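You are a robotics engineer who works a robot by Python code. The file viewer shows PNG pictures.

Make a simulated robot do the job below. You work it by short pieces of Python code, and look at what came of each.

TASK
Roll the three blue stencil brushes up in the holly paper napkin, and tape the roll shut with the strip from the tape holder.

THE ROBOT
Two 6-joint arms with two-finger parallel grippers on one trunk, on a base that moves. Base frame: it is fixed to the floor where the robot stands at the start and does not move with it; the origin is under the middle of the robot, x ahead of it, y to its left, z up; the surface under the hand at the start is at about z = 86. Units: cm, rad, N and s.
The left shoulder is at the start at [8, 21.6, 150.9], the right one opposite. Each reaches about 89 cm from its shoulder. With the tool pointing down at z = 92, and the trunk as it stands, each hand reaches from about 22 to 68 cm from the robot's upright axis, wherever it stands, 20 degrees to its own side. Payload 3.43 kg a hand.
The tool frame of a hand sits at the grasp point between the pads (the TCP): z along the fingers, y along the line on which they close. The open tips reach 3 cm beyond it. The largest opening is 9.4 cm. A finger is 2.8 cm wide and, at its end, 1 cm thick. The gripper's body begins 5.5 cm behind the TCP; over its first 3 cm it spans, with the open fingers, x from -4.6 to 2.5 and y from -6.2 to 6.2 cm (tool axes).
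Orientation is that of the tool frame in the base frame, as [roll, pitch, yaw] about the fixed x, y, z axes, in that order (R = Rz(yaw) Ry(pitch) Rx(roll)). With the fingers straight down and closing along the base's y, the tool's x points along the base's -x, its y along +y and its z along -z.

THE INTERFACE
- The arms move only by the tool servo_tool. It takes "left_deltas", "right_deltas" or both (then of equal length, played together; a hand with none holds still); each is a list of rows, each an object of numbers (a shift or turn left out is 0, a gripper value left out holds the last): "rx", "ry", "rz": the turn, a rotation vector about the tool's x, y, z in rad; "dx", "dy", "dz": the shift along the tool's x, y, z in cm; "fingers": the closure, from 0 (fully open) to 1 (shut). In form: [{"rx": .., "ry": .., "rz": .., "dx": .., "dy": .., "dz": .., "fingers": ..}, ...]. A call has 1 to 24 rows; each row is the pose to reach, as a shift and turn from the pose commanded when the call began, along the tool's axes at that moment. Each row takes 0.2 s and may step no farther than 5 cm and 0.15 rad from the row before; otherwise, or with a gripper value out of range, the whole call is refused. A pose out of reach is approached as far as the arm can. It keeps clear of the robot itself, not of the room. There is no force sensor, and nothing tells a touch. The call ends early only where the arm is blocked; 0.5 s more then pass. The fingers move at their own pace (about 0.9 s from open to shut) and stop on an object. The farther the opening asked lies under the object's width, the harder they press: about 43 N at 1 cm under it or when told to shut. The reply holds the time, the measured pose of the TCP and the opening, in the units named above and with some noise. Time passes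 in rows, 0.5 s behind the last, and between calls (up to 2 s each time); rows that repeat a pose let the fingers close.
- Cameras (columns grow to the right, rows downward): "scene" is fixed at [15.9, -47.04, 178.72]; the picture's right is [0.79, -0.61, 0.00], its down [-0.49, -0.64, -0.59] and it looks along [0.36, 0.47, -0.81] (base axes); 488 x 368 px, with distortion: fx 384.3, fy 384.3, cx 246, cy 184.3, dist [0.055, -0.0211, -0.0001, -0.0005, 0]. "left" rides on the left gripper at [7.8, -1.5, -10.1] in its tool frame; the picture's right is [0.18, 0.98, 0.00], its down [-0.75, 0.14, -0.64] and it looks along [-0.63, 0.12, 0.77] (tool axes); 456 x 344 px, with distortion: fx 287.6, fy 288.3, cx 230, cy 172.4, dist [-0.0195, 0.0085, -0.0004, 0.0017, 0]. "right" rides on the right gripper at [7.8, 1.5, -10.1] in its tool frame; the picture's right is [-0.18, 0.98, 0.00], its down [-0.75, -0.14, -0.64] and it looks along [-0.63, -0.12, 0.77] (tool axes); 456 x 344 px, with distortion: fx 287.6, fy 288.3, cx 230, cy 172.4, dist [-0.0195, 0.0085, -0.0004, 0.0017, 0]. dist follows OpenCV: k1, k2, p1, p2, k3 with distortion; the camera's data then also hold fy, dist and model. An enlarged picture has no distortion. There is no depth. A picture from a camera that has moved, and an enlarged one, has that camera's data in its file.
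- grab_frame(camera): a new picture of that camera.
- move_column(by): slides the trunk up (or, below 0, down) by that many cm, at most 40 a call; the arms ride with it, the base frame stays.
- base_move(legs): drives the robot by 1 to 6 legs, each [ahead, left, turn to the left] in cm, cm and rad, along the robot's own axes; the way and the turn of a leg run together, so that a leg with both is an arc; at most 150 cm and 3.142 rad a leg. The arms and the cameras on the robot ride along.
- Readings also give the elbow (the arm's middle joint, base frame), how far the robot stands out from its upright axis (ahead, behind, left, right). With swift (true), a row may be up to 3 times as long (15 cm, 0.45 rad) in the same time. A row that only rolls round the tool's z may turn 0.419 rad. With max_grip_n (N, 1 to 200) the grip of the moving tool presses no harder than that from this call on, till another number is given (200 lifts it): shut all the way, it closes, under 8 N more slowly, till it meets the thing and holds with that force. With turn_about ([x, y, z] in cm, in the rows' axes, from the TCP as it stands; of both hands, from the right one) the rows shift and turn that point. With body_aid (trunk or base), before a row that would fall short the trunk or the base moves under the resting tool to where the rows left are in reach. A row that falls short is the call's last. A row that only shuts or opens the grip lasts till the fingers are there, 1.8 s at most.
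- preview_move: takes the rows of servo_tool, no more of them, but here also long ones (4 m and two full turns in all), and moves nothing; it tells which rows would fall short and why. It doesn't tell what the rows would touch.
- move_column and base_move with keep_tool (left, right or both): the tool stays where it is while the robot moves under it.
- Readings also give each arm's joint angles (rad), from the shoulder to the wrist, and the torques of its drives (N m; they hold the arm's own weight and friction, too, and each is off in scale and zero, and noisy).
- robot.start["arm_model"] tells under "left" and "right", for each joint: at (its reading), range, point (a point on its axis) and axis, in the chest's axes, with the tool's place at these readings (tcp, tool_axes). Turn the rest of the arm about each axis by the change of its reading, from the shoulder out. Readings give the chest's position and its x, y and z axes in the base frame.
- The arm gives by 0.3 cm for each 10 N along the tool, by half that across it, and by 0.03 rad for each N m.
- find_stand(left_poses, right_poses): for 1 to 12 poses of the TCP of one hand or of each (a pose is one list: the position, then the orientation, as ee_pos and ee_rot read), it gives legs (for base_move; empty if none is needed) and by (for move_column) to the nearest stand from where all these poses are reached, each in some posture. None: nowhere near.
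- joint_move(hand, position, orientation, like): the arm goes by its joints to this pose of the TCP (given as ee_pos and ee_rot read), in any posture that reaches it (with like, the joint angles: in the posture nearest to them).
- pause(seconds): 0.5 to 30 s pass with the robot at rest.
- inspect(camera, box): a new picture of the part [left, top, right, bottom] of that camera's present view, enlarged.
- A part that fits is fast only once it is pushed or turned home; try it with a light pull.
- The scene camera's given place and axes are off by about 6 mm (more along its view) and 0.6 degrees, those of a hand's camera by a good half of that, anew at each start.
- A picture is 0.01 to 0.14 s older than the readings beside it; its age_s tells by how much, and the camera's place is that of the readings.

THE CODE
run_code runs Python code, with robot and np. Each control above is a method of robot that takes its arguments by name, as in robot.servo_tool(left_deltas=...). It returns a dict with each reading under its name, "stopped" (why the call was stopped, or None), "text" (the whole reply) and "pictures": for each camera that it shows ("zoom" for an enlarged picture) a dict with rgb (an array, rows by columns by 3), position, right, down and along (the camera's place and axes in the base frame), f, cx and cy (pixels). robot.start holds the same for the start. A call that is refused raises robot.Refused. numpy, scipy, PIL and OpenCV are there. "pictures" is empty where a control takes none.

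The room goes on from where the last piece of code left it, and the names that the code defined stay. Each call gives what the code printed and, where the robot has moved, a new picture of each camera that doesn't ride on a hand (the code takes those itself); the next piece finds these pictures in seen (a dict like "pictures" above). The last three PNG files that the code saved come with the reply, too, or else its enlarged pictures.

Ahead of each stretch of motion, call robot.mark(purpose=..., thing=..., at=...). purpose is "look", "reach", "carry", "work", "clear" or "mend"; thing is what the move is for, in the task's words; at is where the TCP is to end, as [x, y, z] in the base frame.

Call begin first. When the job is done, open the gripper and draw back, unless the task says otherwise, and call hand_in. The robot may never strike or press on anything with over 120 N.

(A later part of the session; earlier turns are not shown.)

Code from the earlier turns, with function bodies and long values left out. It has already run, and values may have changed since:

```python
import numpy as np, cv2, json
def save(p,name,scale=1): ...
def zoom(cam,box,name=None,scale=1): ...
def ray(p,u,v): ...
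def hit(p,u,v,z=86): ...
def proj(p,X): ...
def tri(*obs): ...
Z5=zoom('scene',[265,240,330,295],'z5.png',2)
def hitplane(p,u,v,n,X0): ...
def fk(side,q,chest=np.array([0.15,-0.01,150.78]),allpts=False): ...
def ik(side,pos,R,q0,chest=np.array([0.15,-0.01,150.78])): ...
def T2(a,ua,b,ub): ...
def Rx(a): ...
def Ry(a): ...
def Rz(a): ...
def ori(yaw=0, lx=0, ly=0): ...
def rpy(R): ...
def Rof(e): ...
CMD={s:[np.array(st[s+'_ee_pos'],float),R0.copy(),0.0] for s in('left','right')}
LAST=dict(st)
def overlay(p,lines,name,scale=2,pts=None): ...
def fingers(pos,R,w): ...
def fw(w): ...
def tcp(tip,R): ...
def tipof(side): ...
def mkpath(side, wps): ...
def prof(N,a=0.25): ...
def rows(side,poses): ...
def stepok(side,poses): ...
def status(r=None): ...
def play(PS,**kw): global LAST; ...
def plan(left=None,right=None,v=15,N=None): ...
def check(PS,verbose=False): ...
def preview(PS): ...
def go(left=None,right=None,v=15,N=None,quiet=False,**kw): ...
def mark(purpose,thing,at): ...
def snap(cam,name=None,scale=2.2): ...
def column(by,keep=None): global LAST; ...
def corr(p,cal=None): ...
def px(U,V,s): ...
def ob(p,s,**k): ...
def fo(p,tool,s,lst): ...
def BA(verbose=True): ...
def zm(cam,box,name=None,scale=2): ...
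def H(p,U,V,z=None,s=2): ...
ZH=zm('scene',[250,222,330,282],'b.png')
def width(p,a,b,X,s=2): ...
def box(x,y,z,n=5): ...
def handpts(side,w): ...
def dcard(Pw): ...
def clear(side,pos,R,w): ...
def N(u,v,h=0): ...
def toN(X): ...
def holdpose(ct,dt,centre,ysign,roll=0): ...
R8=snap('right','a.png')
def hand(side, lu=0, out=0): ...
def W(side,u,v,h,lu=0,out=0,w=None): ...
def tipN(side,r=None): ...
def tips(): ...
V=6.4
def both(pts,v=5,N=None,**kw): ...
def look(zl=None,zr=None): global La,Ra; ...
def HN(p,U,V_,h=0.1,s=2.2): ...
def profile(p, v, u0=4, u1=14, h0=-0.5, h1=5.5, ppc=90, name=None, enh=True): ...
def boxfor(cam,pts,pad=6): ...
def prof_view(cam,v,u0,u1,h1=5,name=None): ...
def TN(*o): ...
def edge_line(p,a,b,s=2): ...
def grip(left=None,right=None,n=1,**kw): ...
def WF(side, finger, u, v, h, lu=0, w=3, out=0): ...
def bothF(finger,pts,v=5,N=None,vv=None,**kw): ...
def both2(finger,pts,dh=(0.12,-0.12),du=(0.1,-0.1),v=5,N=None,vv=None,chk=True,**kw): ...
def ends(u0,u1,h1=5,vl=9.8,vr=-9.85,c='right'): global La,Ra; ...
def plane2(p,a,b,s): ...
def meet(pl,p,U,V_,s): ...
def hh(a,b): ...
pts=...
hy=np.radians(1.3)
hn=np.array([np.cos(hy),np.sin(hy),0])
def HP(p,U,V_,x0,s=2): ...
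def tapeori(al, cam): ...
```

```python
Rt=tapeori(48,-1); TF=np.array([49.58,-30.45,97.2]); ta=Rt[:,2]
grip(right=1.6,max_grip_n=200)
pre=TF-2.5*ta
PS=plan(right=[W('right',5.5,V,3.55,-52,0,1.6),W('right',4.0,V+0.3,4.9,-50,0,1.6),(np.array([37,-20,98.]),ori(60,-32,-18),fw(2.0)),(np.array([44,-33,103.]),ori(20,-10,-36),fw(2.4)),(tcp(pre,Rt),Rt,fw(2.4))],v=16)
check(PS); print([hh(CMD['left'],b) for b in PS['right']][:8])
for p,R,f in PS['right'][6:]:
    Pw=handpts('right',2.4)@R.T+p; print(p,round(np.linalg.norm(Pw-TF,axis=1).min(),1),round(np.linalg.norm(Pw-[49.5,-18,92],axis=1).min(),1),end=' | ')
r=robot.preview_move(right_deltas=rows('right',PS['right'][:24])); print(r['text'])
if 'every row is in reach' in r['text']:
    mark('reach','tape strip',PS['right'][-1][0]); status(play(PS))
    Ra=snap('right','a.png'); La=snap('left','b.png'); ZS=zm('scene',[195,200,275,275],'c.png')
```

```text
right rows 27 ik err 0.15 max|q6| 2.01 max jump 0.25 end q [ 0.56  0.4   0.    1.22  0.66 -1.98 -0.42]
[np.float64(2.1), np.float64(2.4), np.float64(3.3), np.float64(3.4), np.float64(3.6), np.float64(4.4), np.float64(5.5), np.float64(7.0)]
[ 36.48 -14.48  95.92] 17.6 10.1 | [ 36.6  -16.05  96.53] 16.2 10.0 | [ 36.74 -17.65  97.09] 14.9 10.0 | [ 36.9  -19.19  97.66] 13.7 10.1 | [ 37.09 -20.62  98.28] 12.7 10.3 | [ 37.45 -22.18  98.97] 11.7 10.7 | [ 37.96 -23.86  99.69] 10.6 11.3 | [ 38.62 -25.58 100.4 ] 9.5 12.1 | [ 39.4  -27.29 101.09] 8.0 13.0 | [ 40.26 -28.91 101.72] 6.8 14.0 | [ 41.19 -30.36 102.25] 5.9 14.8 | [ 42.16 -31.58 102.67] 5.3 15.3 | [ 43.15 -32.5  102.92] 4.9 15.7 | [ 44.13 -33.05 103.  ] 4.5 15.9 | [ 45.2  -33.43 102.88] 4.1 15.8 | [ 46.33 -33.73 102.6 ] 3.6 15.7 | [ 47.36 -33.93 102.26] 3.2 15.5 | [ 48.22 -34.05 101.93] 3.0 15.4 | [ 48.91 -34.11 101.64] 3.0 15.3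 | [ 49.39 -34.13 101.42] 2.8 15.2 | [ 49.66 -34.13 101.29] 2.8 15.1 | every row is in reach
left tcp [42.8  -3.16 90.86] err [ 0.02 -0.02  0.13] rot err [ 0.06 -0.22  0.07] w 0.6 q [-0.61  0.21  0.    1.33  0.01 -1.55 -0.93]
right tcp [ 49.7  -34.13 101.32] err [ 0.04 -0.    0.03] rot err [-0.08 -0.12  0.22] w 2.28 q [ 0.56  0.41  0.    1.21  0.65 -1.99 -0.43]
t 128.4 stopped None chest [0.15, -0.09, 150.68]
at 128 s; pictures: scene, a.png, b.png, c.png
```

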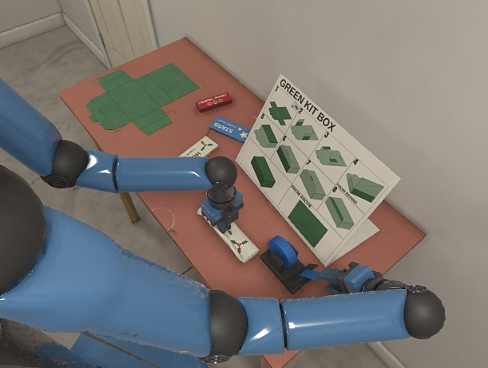

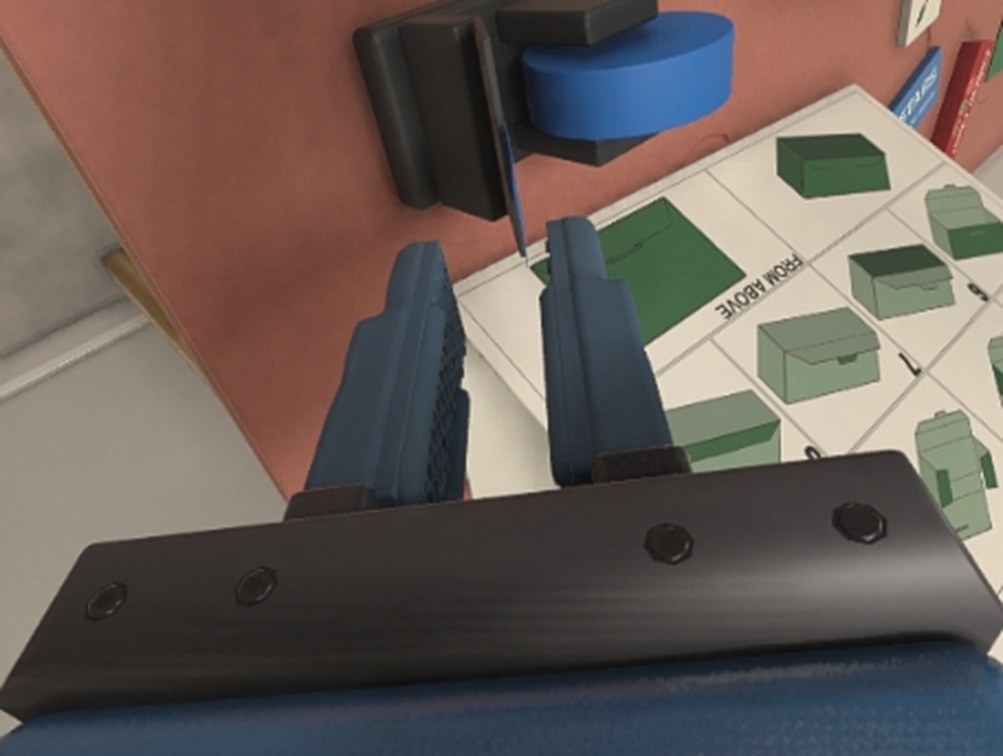

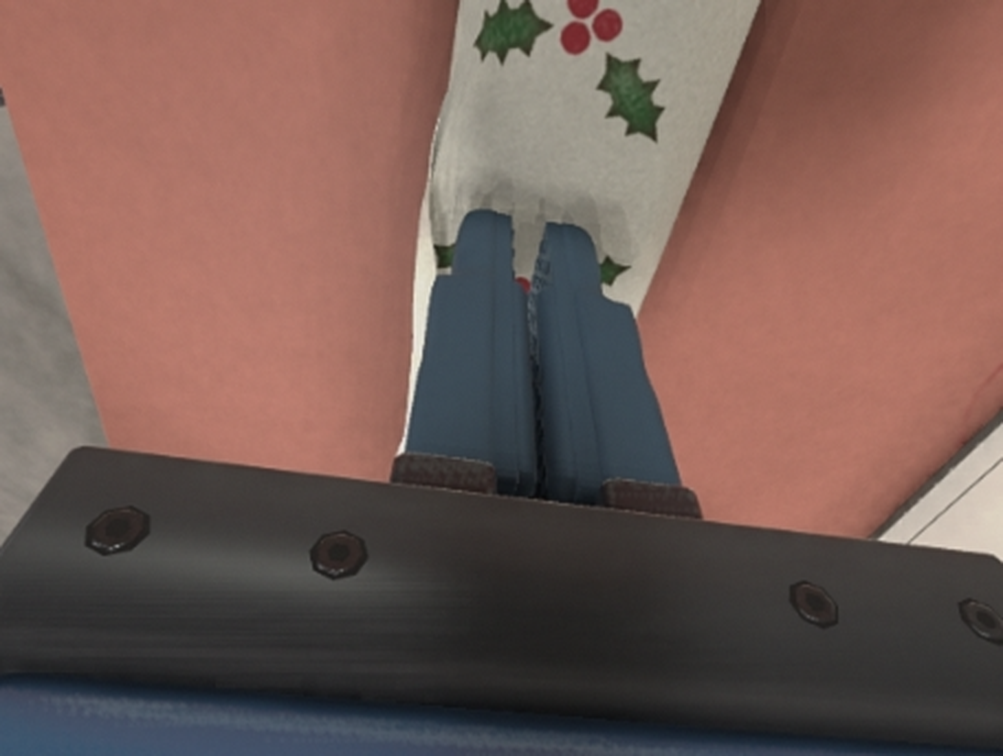

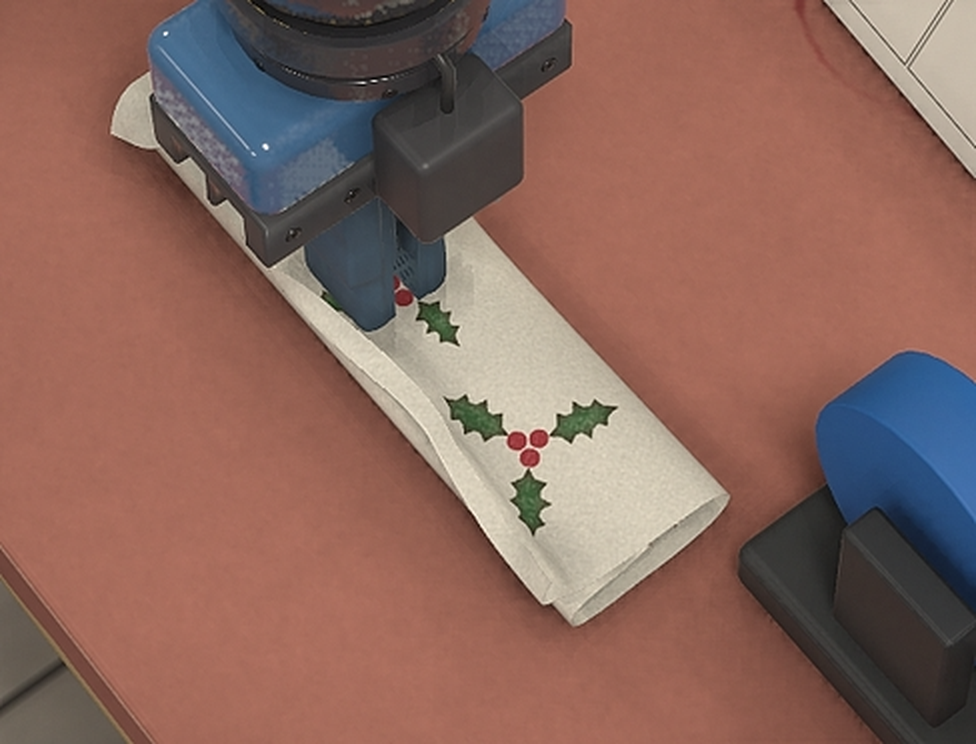

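```python
mark('work','napkin roll',W('left',12.0,0.6,1.62,3)[0])
go(left=[W('left',9.5,0.6,1.66,1,0,0.7),W('left',12.0,0.6,1.62,3,0,0.7)],N=8,quiet=True); tips()
La=snap('left','a.png'); prof_view('scene',-10.0,5,16,5,'b.png'); ZS=zm('scene',[200,195,280,270],'c.png')
```

```text
left tip(u,v,h) [12.05  0.65  1.67] cmd [12.    0.6   1.62] w 0.6 tq [ 0.03  9.74 -1.19  6.07 -0.1  -0.17 -0.11]
right tip(u,v,h) [ 14.53 -28.57  13.01] cmd [ 14.53 -28.53  13.03] w 2.28 tq [ 0.03 16.08  0.5   5.96  0.54 -0.36 -0.18]
at 131 s; pictures: scene, a.png, b.png, c.png
```

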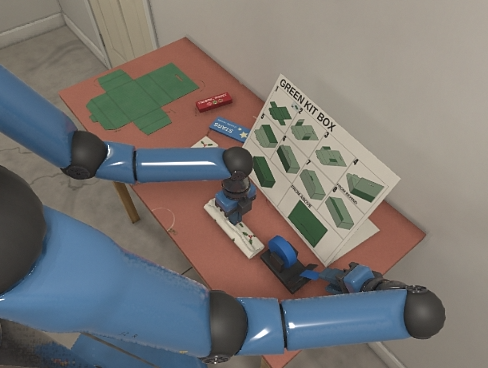

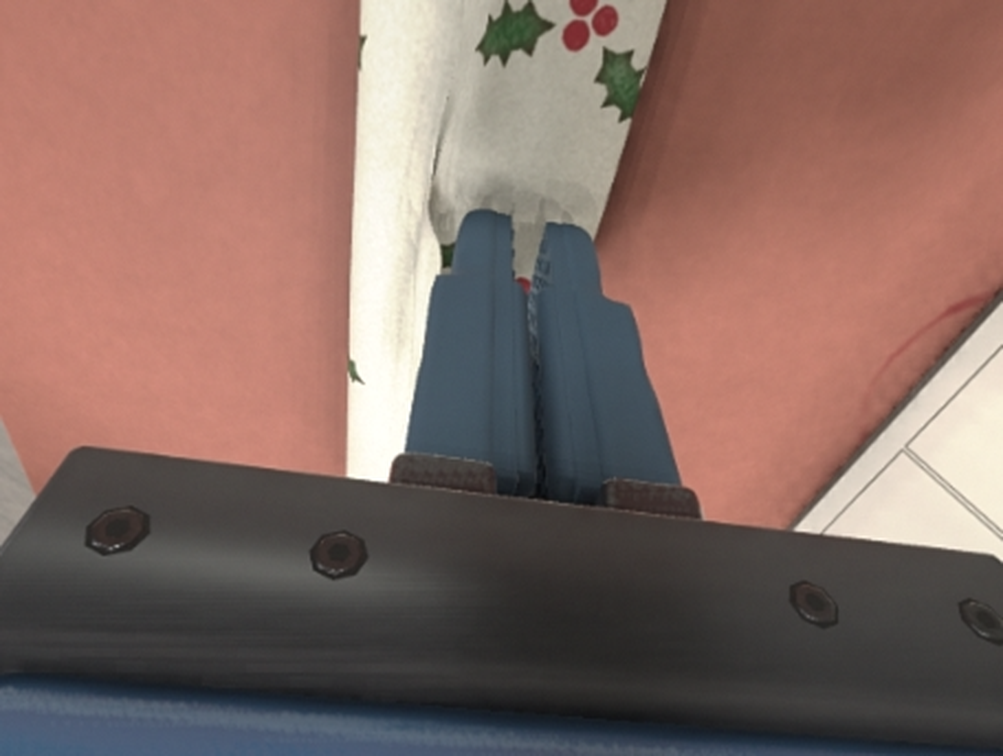

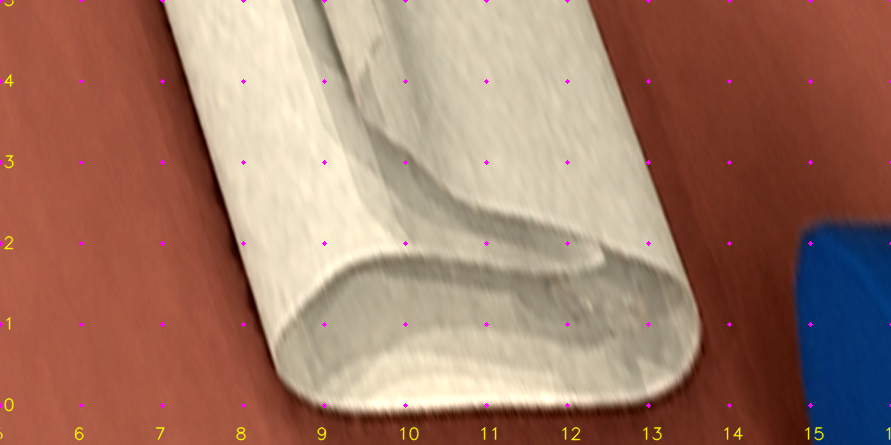

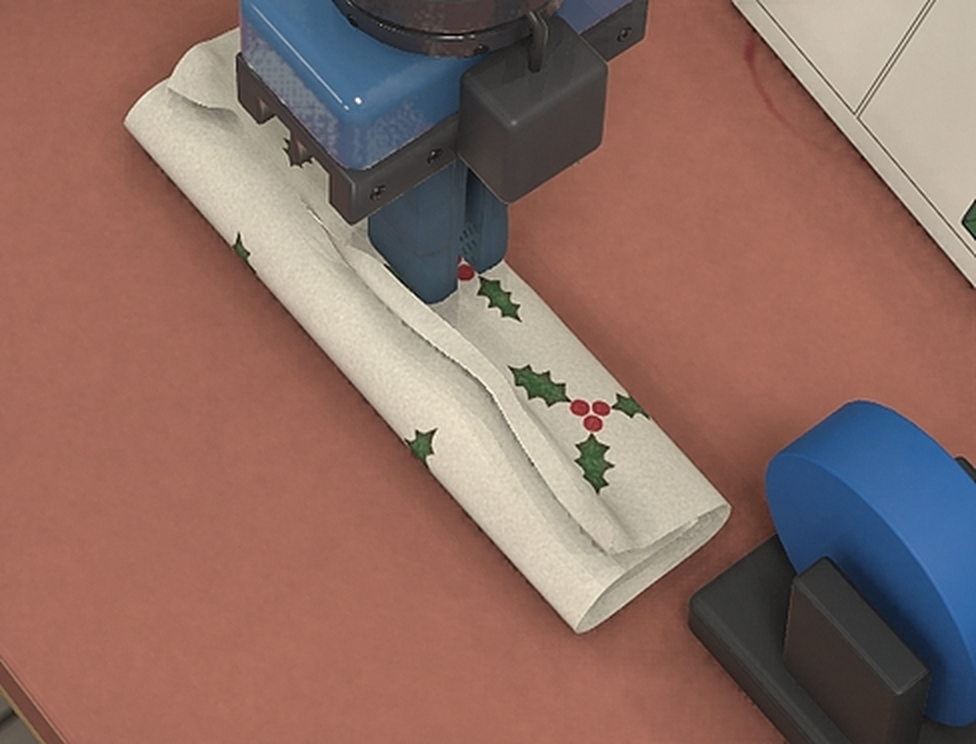

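```python
mark('work','napkin roll',W('left',9.9,0.6,1.65,0)[0])
go(left=[W('left',11.9,0.6,2.15,2,0,0.7),W('left',10.8,0.5,2.25,0,0,0.7),W('left',10.0,0.4,2.15,-2,0,0.7),W('left',9.85,0.4,1.66,-2,0,0.7)],N=9,quiet=True); tips()
La=snap('left','a.png'); prof_view('scene',-10.0,5,16,5,'b.png'); ZS=zm('scene',[200,195,280,270],'c.png')
```

```text
left tip(u,v,h) [9.83 0.41 1.75] cmd [9.85 0.4  1.66] w 0.6 tq [ 0.2   9.76 -1.38  6.44  0.19 -0.07  0.01]
right tip(u,v,h) [ 14.54 -28.54  13.02] cmd [ 14.53 -28.53  13.03] w 2.28 tq [-0.37 15.74 -0.2   5.53  0.56 -0.46 -0.12]
at 133 s; pictures: scene, a.png, b.png, c.png
```

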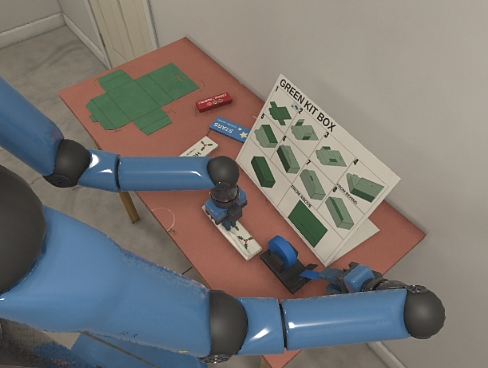

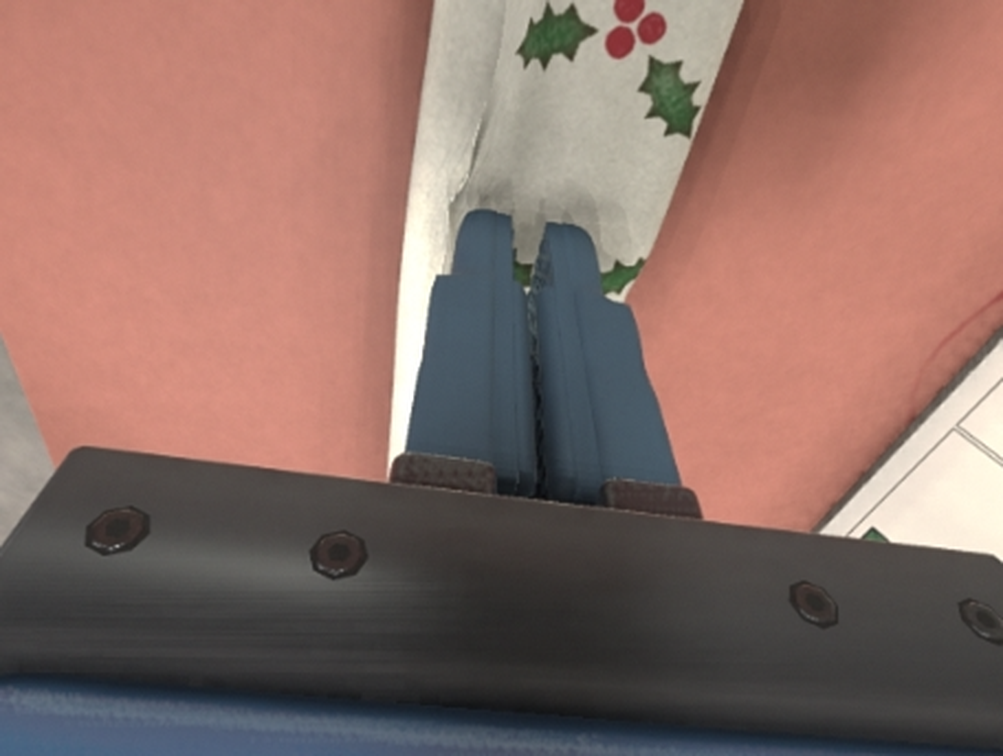

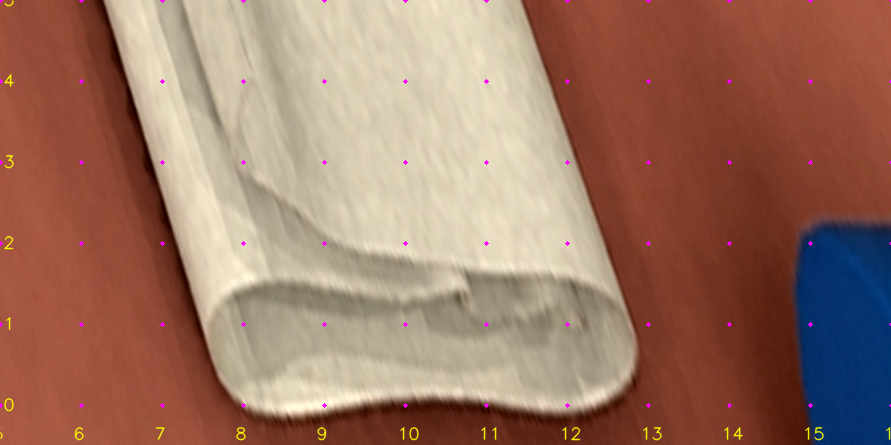

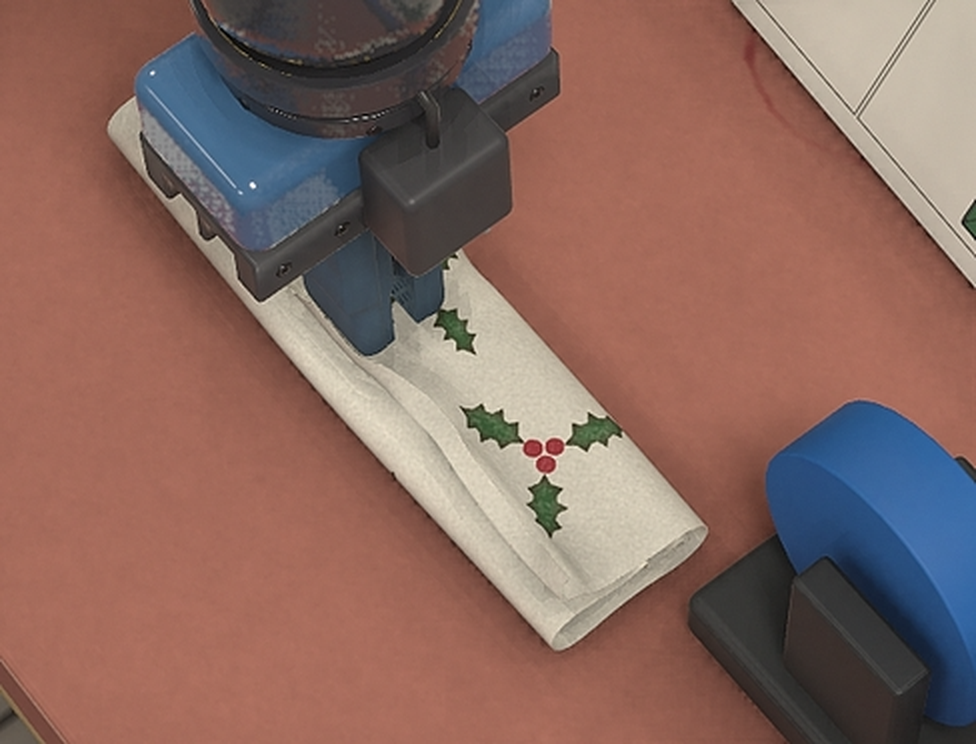

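```python
mark('work','napkin roll',W('left',13.2,0.4,1.55,2)[0])
go(left=[W('left',11.5,0.4,1.62,-1,0,0.7),W('left',12.6,0.4,1.58,0,0,0.7),W('left',13.2,0.4,1.48,1,0,0.7)],N=8,quiet=True); tips()
La=snap('left','a.png'); prof_view('scene',-10.0,6,17,5,'b.png'); ZS=zm('scene',[200,195,280,270],'c.png')
```

```text
left tip(u,v,h) [13.22  0.44  1.75] cmd [13.2   0.4   1.48] w 0.59 tq [-0.23  9.3  -0.98  5.1   0.17 -0.33 -0.04]
right tip(u,v,h) [ 14.51 -28.64  13.11] cmd [ 14.53 -28.53  13.03] w 2.28 tq [-0.33 15.56 -0.18  6.18  0.59 -0.43 -0.22]
at 135 s; pictures: scene, a.png, b.png, c.png
```

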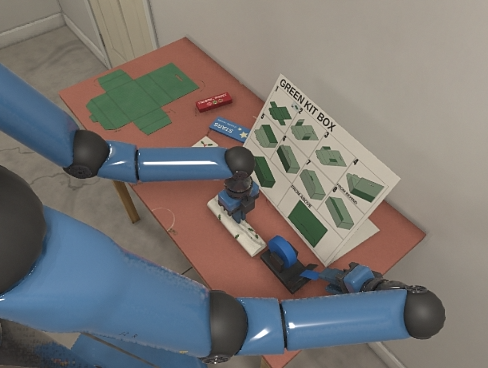

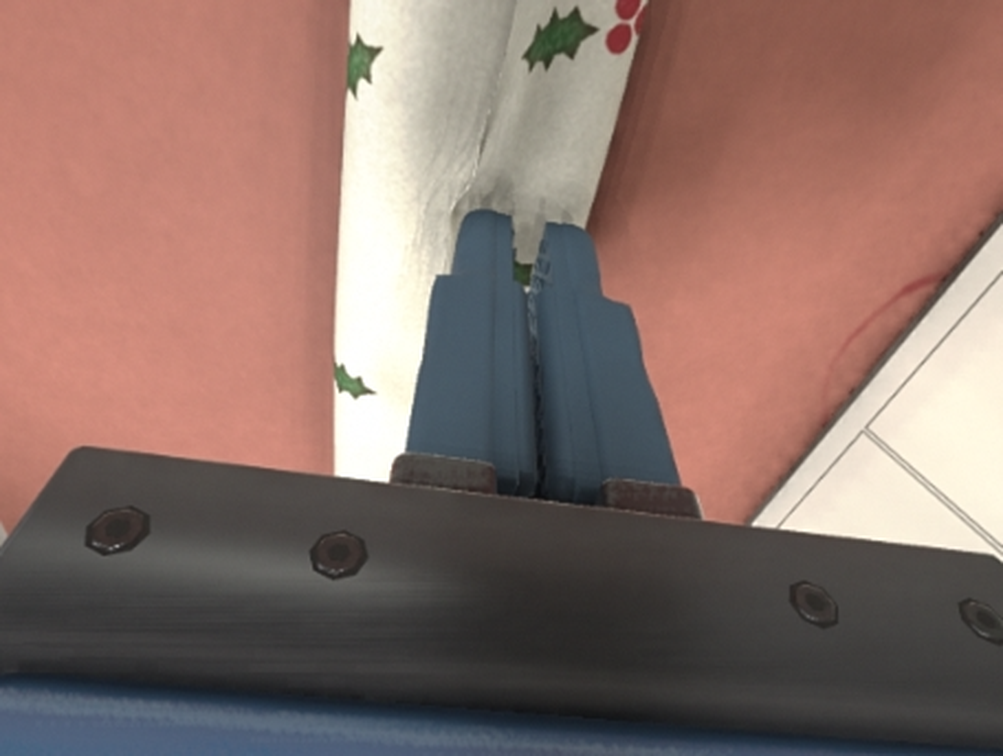

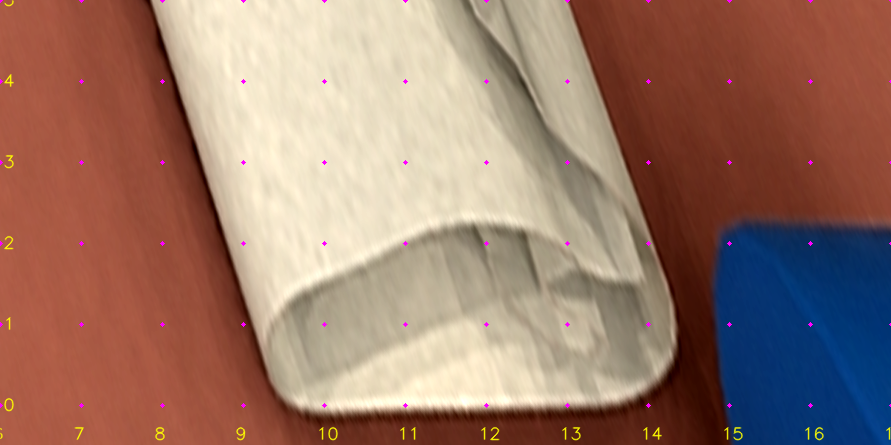

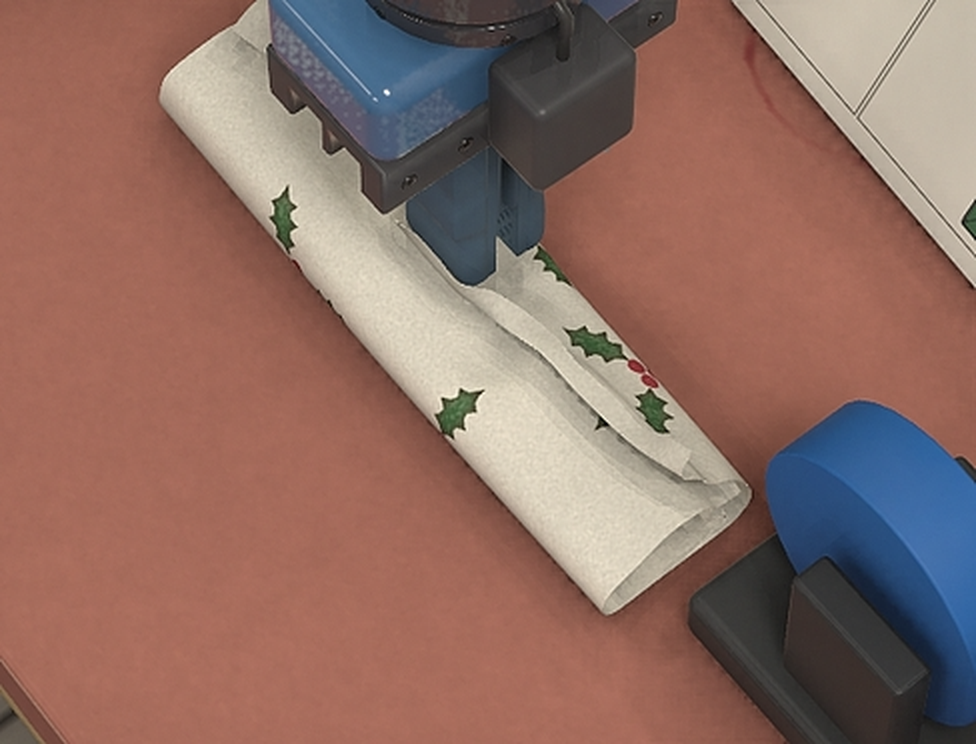

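```python
ZR=zm('right',[190,10,290,140],'a.png'); ZT_=zm('scene',[280,252,340,297],'b.png')
qR=corr(ZR)
for nm,Xw in dict(fn=[48.38,-30.46,97.21],ff=[50.78,-30.43,97.21],sn=[48.28,-26.18,91.71],sf=[50.68,-26.13,91.74],ln=[46.01,-27.47,93.31]).items(): print(nm,proj(qR,Xw)*2)
```

```text
fn [[370.52 407.52]]
ff [[409.33 602.86]]
sn [[344.32 210.57]]
sf [[378.08 373.18]]
ln [[312.49  67.28]]
at 135 s; pictures: a.png, b.png
```

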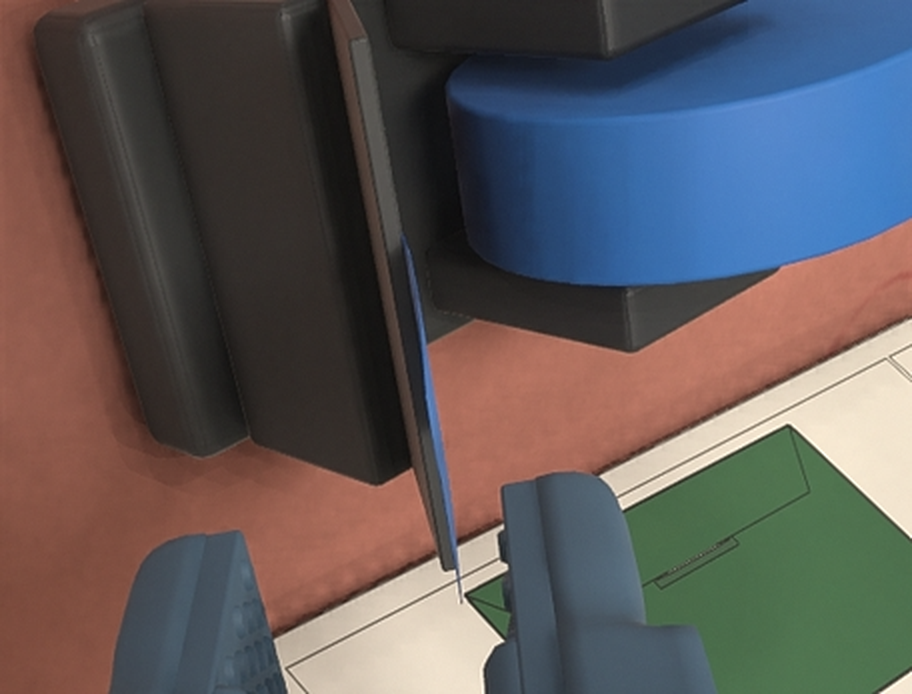

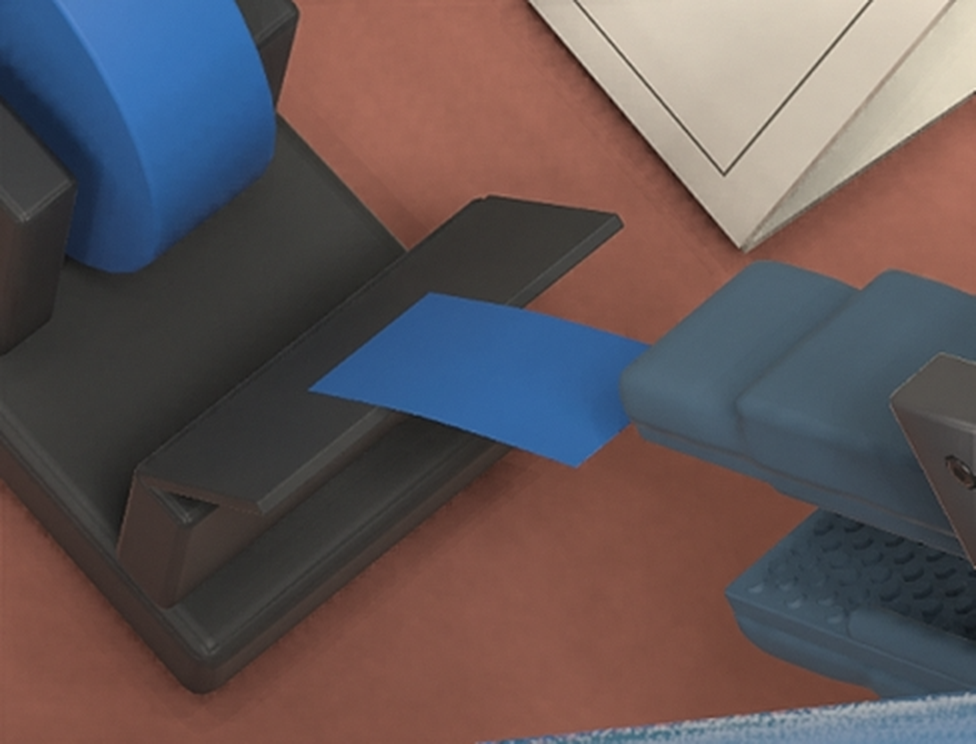

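```python
pl_=edge_line(ZR,(403,234),(462,602),2)
def cut(p,U,V_,s=2): return hitplane(corr(p),*px(U,V_,s),pl_[0],pl_[1])
fn,ff,sn,sf=cut(Z5,730,544),cut(Z5,836,457),cut(Z5,508,482),cut(Z5,608,400)
print('free',fn,ff,'stuck',sn,sf,'bend',cut(Z5,570,494),cut(Z5,690,413))
print('width',np.linalg.norm(fn-ff),'len',np.linalg.norm(fn-sn))
print('ff tri',tri((corr(Z5),*px(836,457,2)),(corr(ZR),*px(462,602,2))),'sn tri',tri((corr(Z5),*px(508,482,2)),(corr(ZR),*px(403,234,2))))
print('ledge',tri((corr(Z5),*px(466,574,2)),(corr(ZR),*px(368,38,2))),tri((corr(Z5),*px(766,334,2)),(corr(ZR),*px(456,569,2))))
pos,R=ZR['tool']
for Xw in(fn,ff,sn,sf): print(R.T@(Xw-pos))
# check of the scene camera at the fingers
overlay(corr(ZT_),fingers(pos,R,2.28),'a.png',2)
```

```text
free [ 47.85 -30.73  98.54] [ 50.24 -30.69  98.48] stuck [ 47.64 -26.59  93.43] [ 50.05 -26.51  93.32] bend [ 47.81 -27.71  94.81] [ 50.28 -27.94  95.09]
width 2.3840394417408386 len 6.5694443513130505
ff tri (array([ 50.24, -30.69,  98.48]), [0.0, 0.0]) sn tri (array([ 48.02, -26.53,  93.26]), [0.29, 0.29])
ledge (array([ 45.57, -27.65,  94.67]), [0.02, 0.02]) (array([ 52.49, -27.58,  94.62]), [0.01, 0.01])
[1.71 0.76 4.49]
[-0.68  0.7   4.51]
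[ 1.82  0.42 11.04]
[-0.59  0.35 11.14]
at 135 s; pictures: a.png
```

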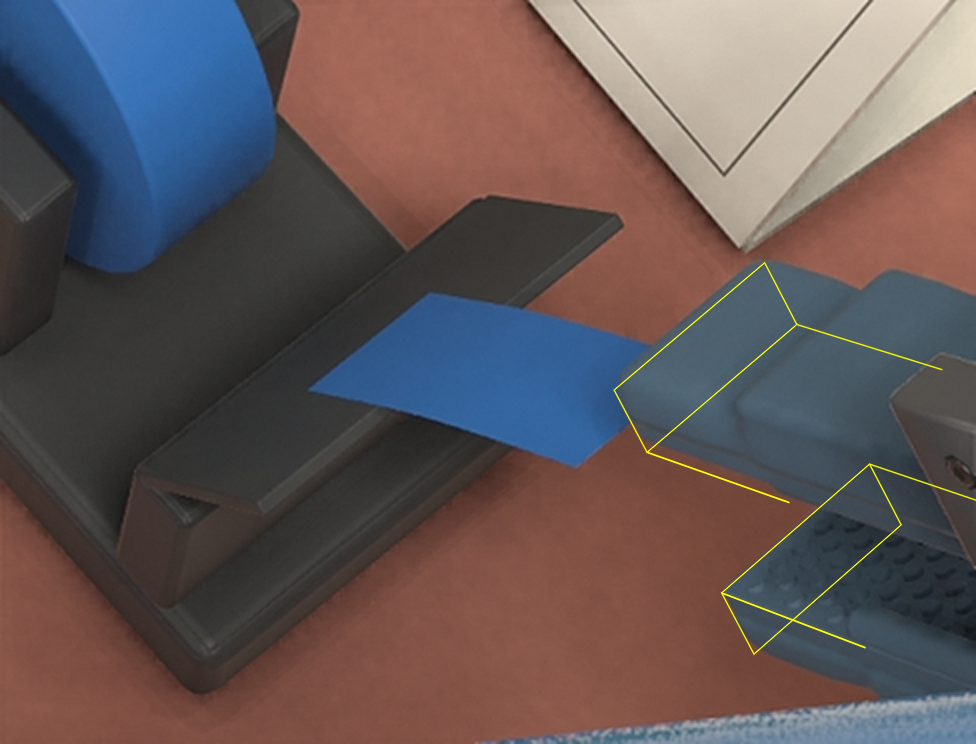

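```python
p,R,f=CMD['right']; off=np.array(LAST['right_ee_pos'])-p
pm=ZR['tool'][0]
g=p+R@np.array([0.52,0.68,2.72])
PS=plan(right=[(p+R@np.array([0.45,0.6,1.1]),R,None),(g,R,None)],left=[W('left',13.15,0.45,2.3,1,0,0.7),W('left',13.1,3.1,2.3,1,0,0.7),W('left',13.05,3.3,1.6,1,0,0.7)],N=8)
check(PS); mark('reach','tape strip',g); play(PS); status(); tips()
ZR=zm('right',[190,10,290,140],'a.png'); La=snap('left','b.png'); ZS=zm('scene',[200,195,340,300],'c.png')
```

```text
left rows 8 ik err 0.0 max|q6| 1.54 max jump 0.02 end q [-0.5   0.29  0.    1.21  0.01 -1.52 -1.05]
right rows 8 ik err 0.0 max|q6| 1.98 max jump 0.01 end q [ 0.52  0.35  0.    1.25  0.66 -1.94 -0.41]
left tcp [47.45 -0.32 90.74] err [-0.01  0.01  0.11] rot err [ 0.   -0.05 -0.05] w 0.6 q [-0.5   0.29  0.    1.22  0.01 -1.52 -1.05]
right tcp [ 49.09 -31.78  99.74] err [-0.    0.04  0.02] rot err [ 0.03 -0.06  0.22] w 2.28 q [ 0.53  0.35  0.    1.24  0.66 -1.94 -0.42]
t 137.4 stopped None chest [0.18, -0.11, 150.68]
left tip(u,v,h) [13.04  3.31  1.71] cmd [13.05  3.3   1.6 ] w 0.6 tq [ 0.12  9.65 -1.02  7.13  0.19 -0.24 -0.06]
right tip(u,v,h) [ 14.   -26.17  11.48] cmd [ 14.01 -26.2   11.46] w 2.28 tq [ 0.88 14.88 -1.05  5.85  0.63 -0.35 -0.15]
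at 138 s; pictures: scene, a.png, b.png, c.png
```

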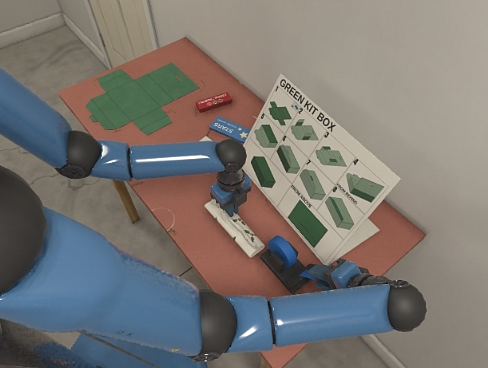

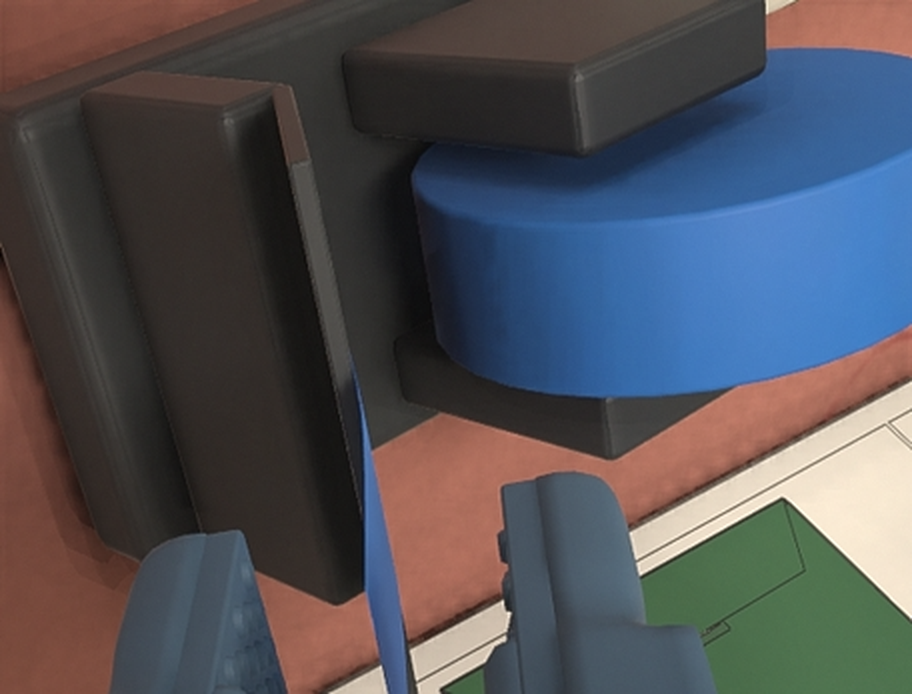

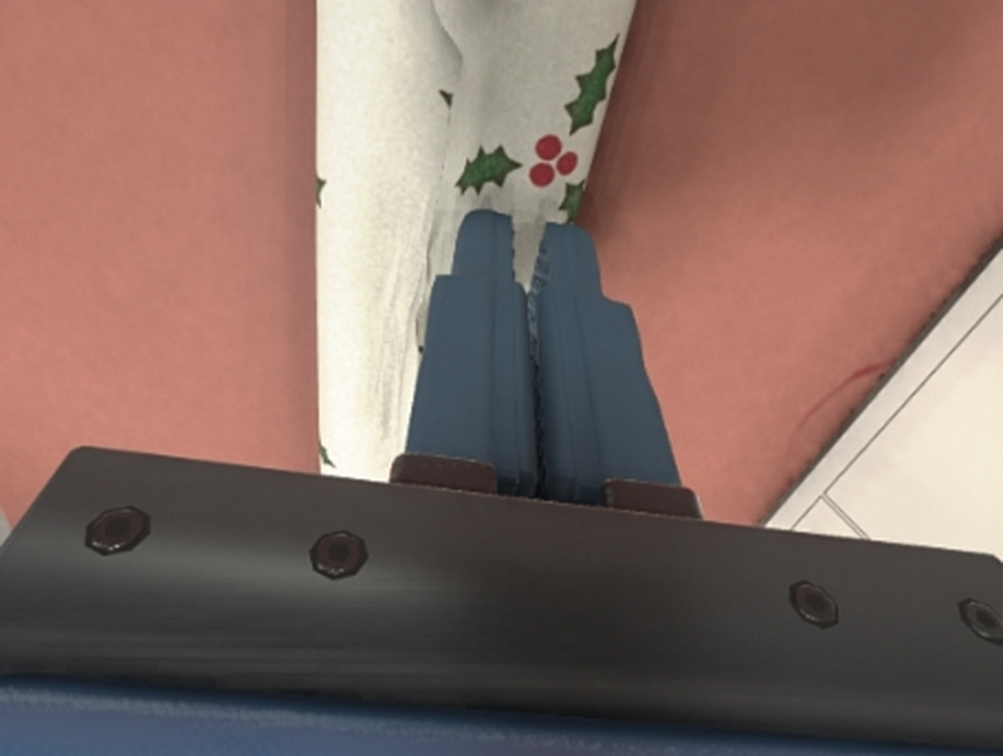

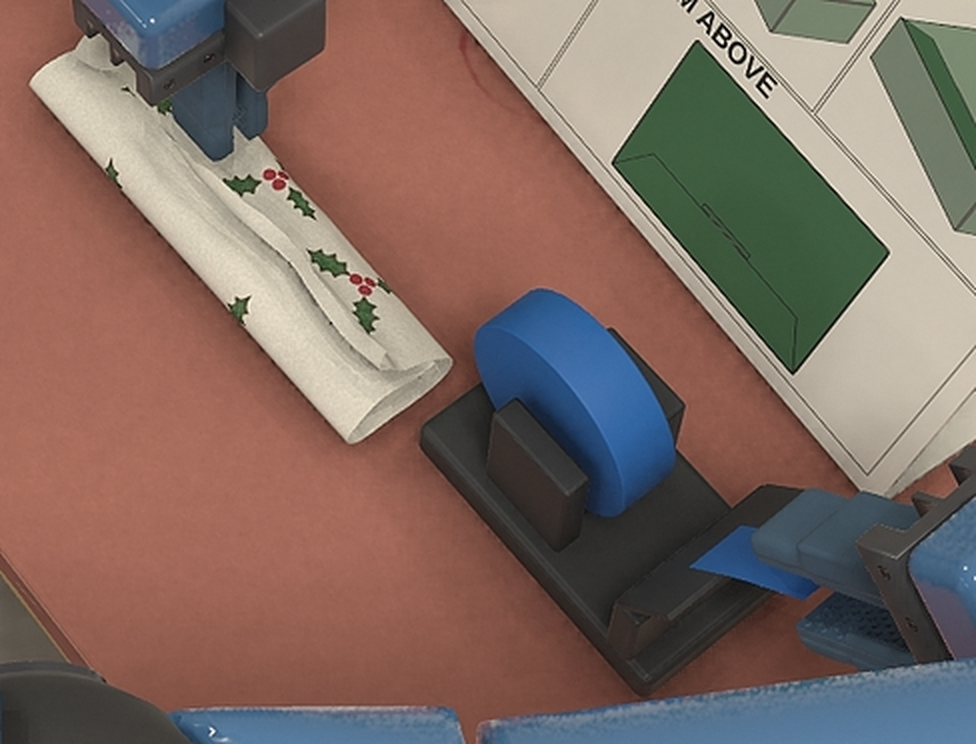

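```python
grip(right=0,n=2,max_grip_n=25); print('w',LAST['right_gripper_width'])
ZR=zm('right',[190,10,290,140],'a.png')
t0=tipof('right'); print(t0)
def TW(dy,dz,al):
    R=tapeori(al,-1); return (tcp(t0+Rz(1.3)@np.array([0,dy,dz]),R),R,None)
PS=plan(right=[TW(1.0,0.55,56),TW(2.4,0.8,66),TW(3.7,0.7,74),TW(4.6,0.9,78)],N=10)
check(PS); mark('work','tape strip',PS['right'][-1][0]); play(PS); status()
Ra=snap('right','b.png'); ZS=zm('scene',[250,220,340,300],'c.png')
```

```text
w 0.12
[ 49.05 -29.81  97.49]
right rows 10 ik err 0.0 max|q6| 1.95 max jump 0.07 end q [ 0.2   0.18  0.    1.68  0.22 -1.9  -0.16]
left tcp [47.42 -0.32 90.74] err [-0.04  0.01  0.11] rot err [ 0.   -0.05 -0.05] w 0.6 q [-0.5   0.29  0.    1.22  0.01 -1.52 -1.05]
right tcp [ 48.82 -25.85 101.4 ] err [-0.14 -0.02  0.07] rot err [ 0.01 -0.23  0.05] w 0.12 q [ 0.21  0.19  0.    1.68  0.22 -1.9  -0.16]
t 141.5 stopped None chest [0.18, -0.09, 150.68]
at 142 s; pictures: scene, a.png, b.png, c.png
```

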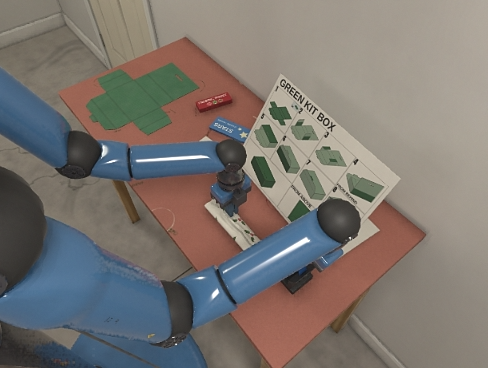

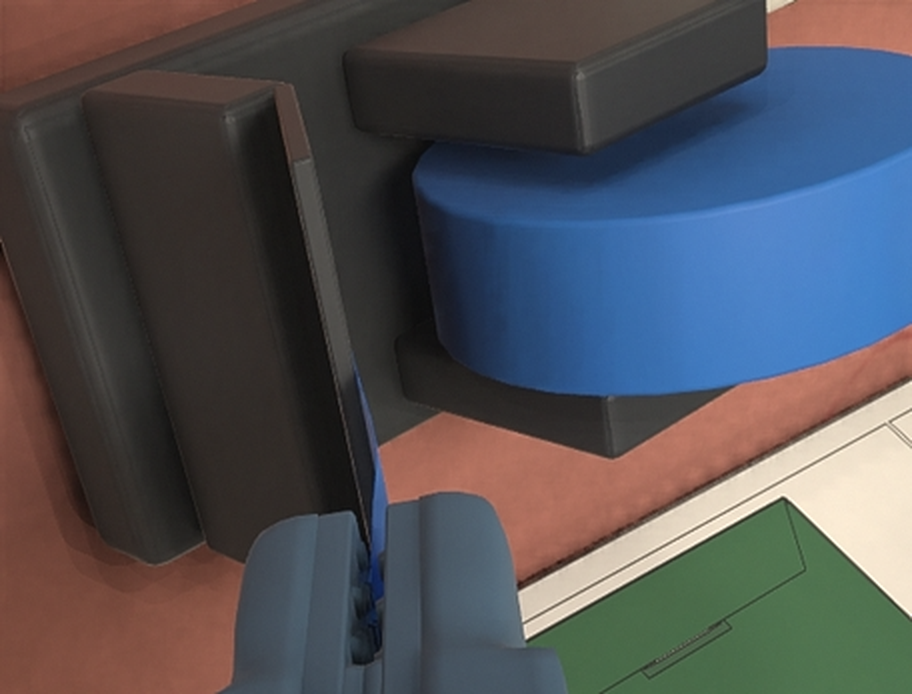

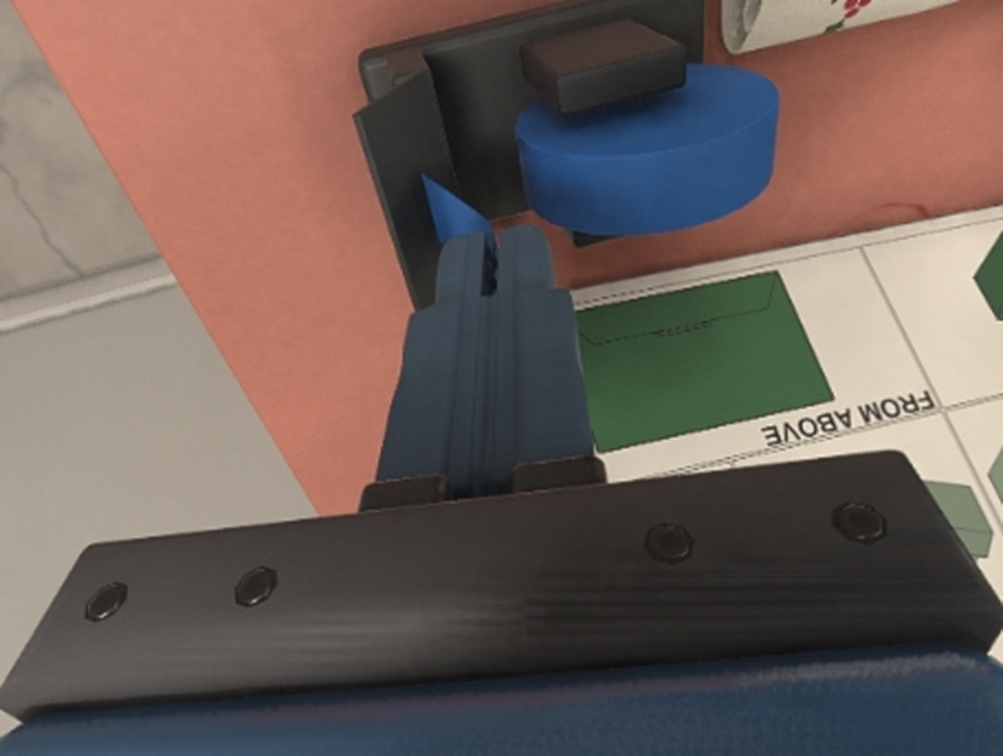

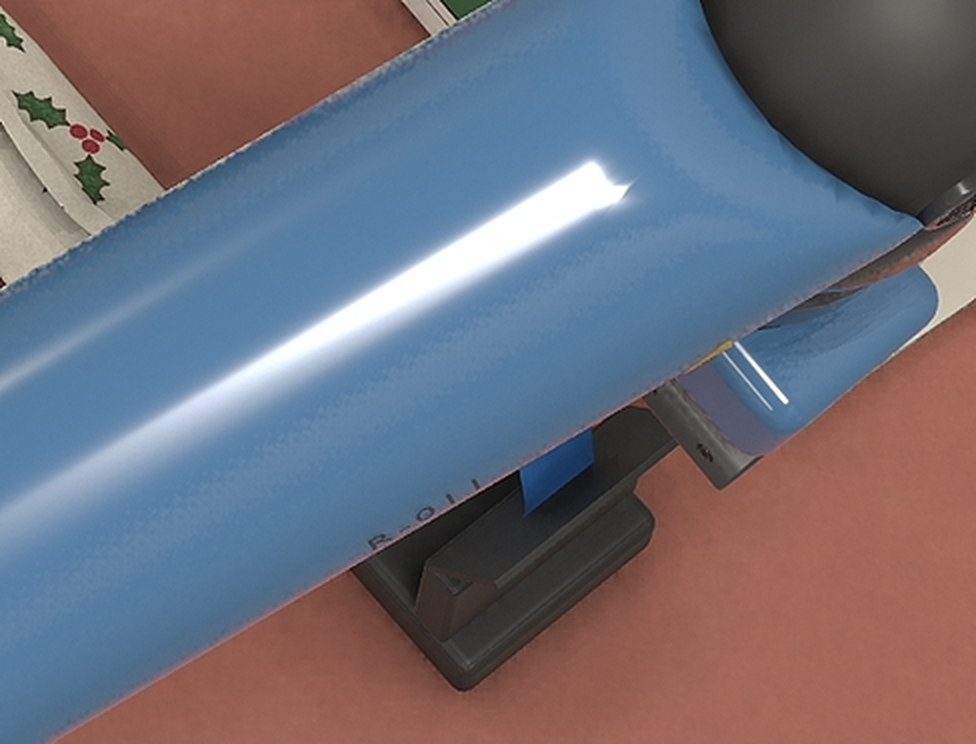

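```python
def TR(u,v,h,al,w=None):
    R=hand('left',-(90-al)); return (tcp(N(u,v,h),R),R,None if w is None else (fw(w) if w>0 else 1.0))
R1_=ori(-8,-6,-12);R2_=ori(-40,-24,-10);R3_=ori(-72,-42,-4)
wp=[(tcp(t0+[-0.3,5.2,2.6],tapeori(78,-1)),tapeori(78,-1),None),(tcp(t0+[-2.5,5.6,4.8],R1_),R1_,None),(tcp([41.5,-18,101.5],R2_),R2_,None),(tcp([40.5,-8.5,97.5],R3_),R3_,None),TR(8.2,0,7.6,38)]
PS=plan(right=wp,v=15); check(PS); print([hh(CMD['left'],b) for b in PS['right']][-10:])
for p,R,f in PS['right']: print(p+8.4*R[:,2],end=' ')
r=robot.preview_move(right_deltas=rows('right',PS['right'][:24])); print(r['text'])
```

```text
right rows 23 ik err 0.0 max|q6| 1.97 max jump 0.23 end q [-0.83 -0.31  0.    1.78 -0.8  -0.92  2.7 ]
[np.float64(8.3), np.float64(7.3), np.float64(5.9), np.float64(4.5), np.float64(3.1), np.float64(1.8), np.float64(0.9), np.float64(0.7), np.float64(0.7), np.float64(0.4)]
[ 48.88 -23.85  93.75] [ 48.74 -23.51  94.73] [ 48.36 -23.33  95.69] [ 47.64 -23.21  96.7 ] [ 46.87 -22.98  97.05] [ 46.12 -22.38  97.05] [ 45.38 -21.5   97.02] [ 44.71 -20.41  96.94] [ 44.16 -19.21  96.85] [ 43.79 -17.99  96.74] [ 43.65 -16.83  96.61] [ 43.61 -15.57  96.37] [ 43.59 -14.18  95.99] [ 43.61 -12.71  95.49] [ 43.69 -11.21  94.91] [43.83 -9.75 94.28] [44.05 -8.37 93.62] [44.46 -7.08 92.91] [45.1  -5.94 92.14] [45.75 -5.03 91.45] [46.29 -4.35 90.91] [46.68 -3.89 90.52] [46.89 -3.65 90.31] every row is in reach
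at 142 s; pictures: scene
```

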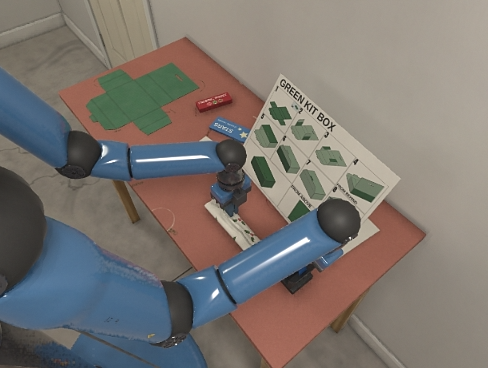

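```python
wp=[(tcp(t0+[-0.3,5.2,3.0],tapeori(78,-1)),tapeori(78,-1),None),(tcp(t0+[-2.5,5.4,5.4],R1_),R1_,None),(tcp([41.2,-18,101.5],R2_),R2_,None),(tcp([39.3,-8.8,96.5],R3_),R3_,None),TR(4.6,-0.3,6.6,36)]
PS=plan(right=wp,N=24); check(PS); print([hh(CMD['left'],b) for b in PS['right']][-10:])
r=robot.preview_move(right_deltas=rows('right',PS['right'][:24])); print(r['text'])
if 'every row is in reach' in r['text']:
    mark('carry','tape strip',PS['right'][-1][0]); play(PS); status(); tips()
    Ra=snap('right','a.png'); La=snap('left','b.png'); ZS=zm('scene',[190,195,280,275],'c.png')
```

```text
right rows 24 ik err 0.0 max|q6| 1.99 max jump 0.24 end q [-0.96 -0.37  0.    1.77 -0.92 -0.96  2.89]
[np.float64(8.4), np.float64(7.2), np.float64(5.9), np.float64(4.8), np.float64(3.9), np.float64(3.4), np.float64(3.4), np.float64(3.5), np.float64(3.8), np.float64(3.9)]
every row is in reach
left tcp [47.42 -0.31 90.73] err [-0.04  0.02  0.1 ] rot err [ 0.   -0.05 -0.05] w 0.6 q [-0.5   0.29  0.    1.22  0.01 -1.52 -1.05]
right tcp [36.61 -4.15 94.58] err [-0.01  0.03  0.19] rot err [-0.12  0.05 -0.11] w 0.17 q [-0.96 -0.38  0.    1.77 -0.92 -0.96  2.88]
t 146.8 stopped None chest [0.17, -0.09, 150.68]
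left tip(u,v,h) [13.01  3.32  1.7 ] cmd [13.05  3.3   1.6 ] w 0.6 tq [ 0.53  9.99 -1.08  6.47  0.15 -0.27 -0.04]
right tip(u,v,h) [ 4.59 -0.27  6.78] cmd [ 4.6 -0.3  6.6] w 0.17 tq [-0.04  2.61 -0.22  6.91 -0.72  0.15 -0.19]
at 147 s; pictures: scene, a.png, b.png, c.png
```

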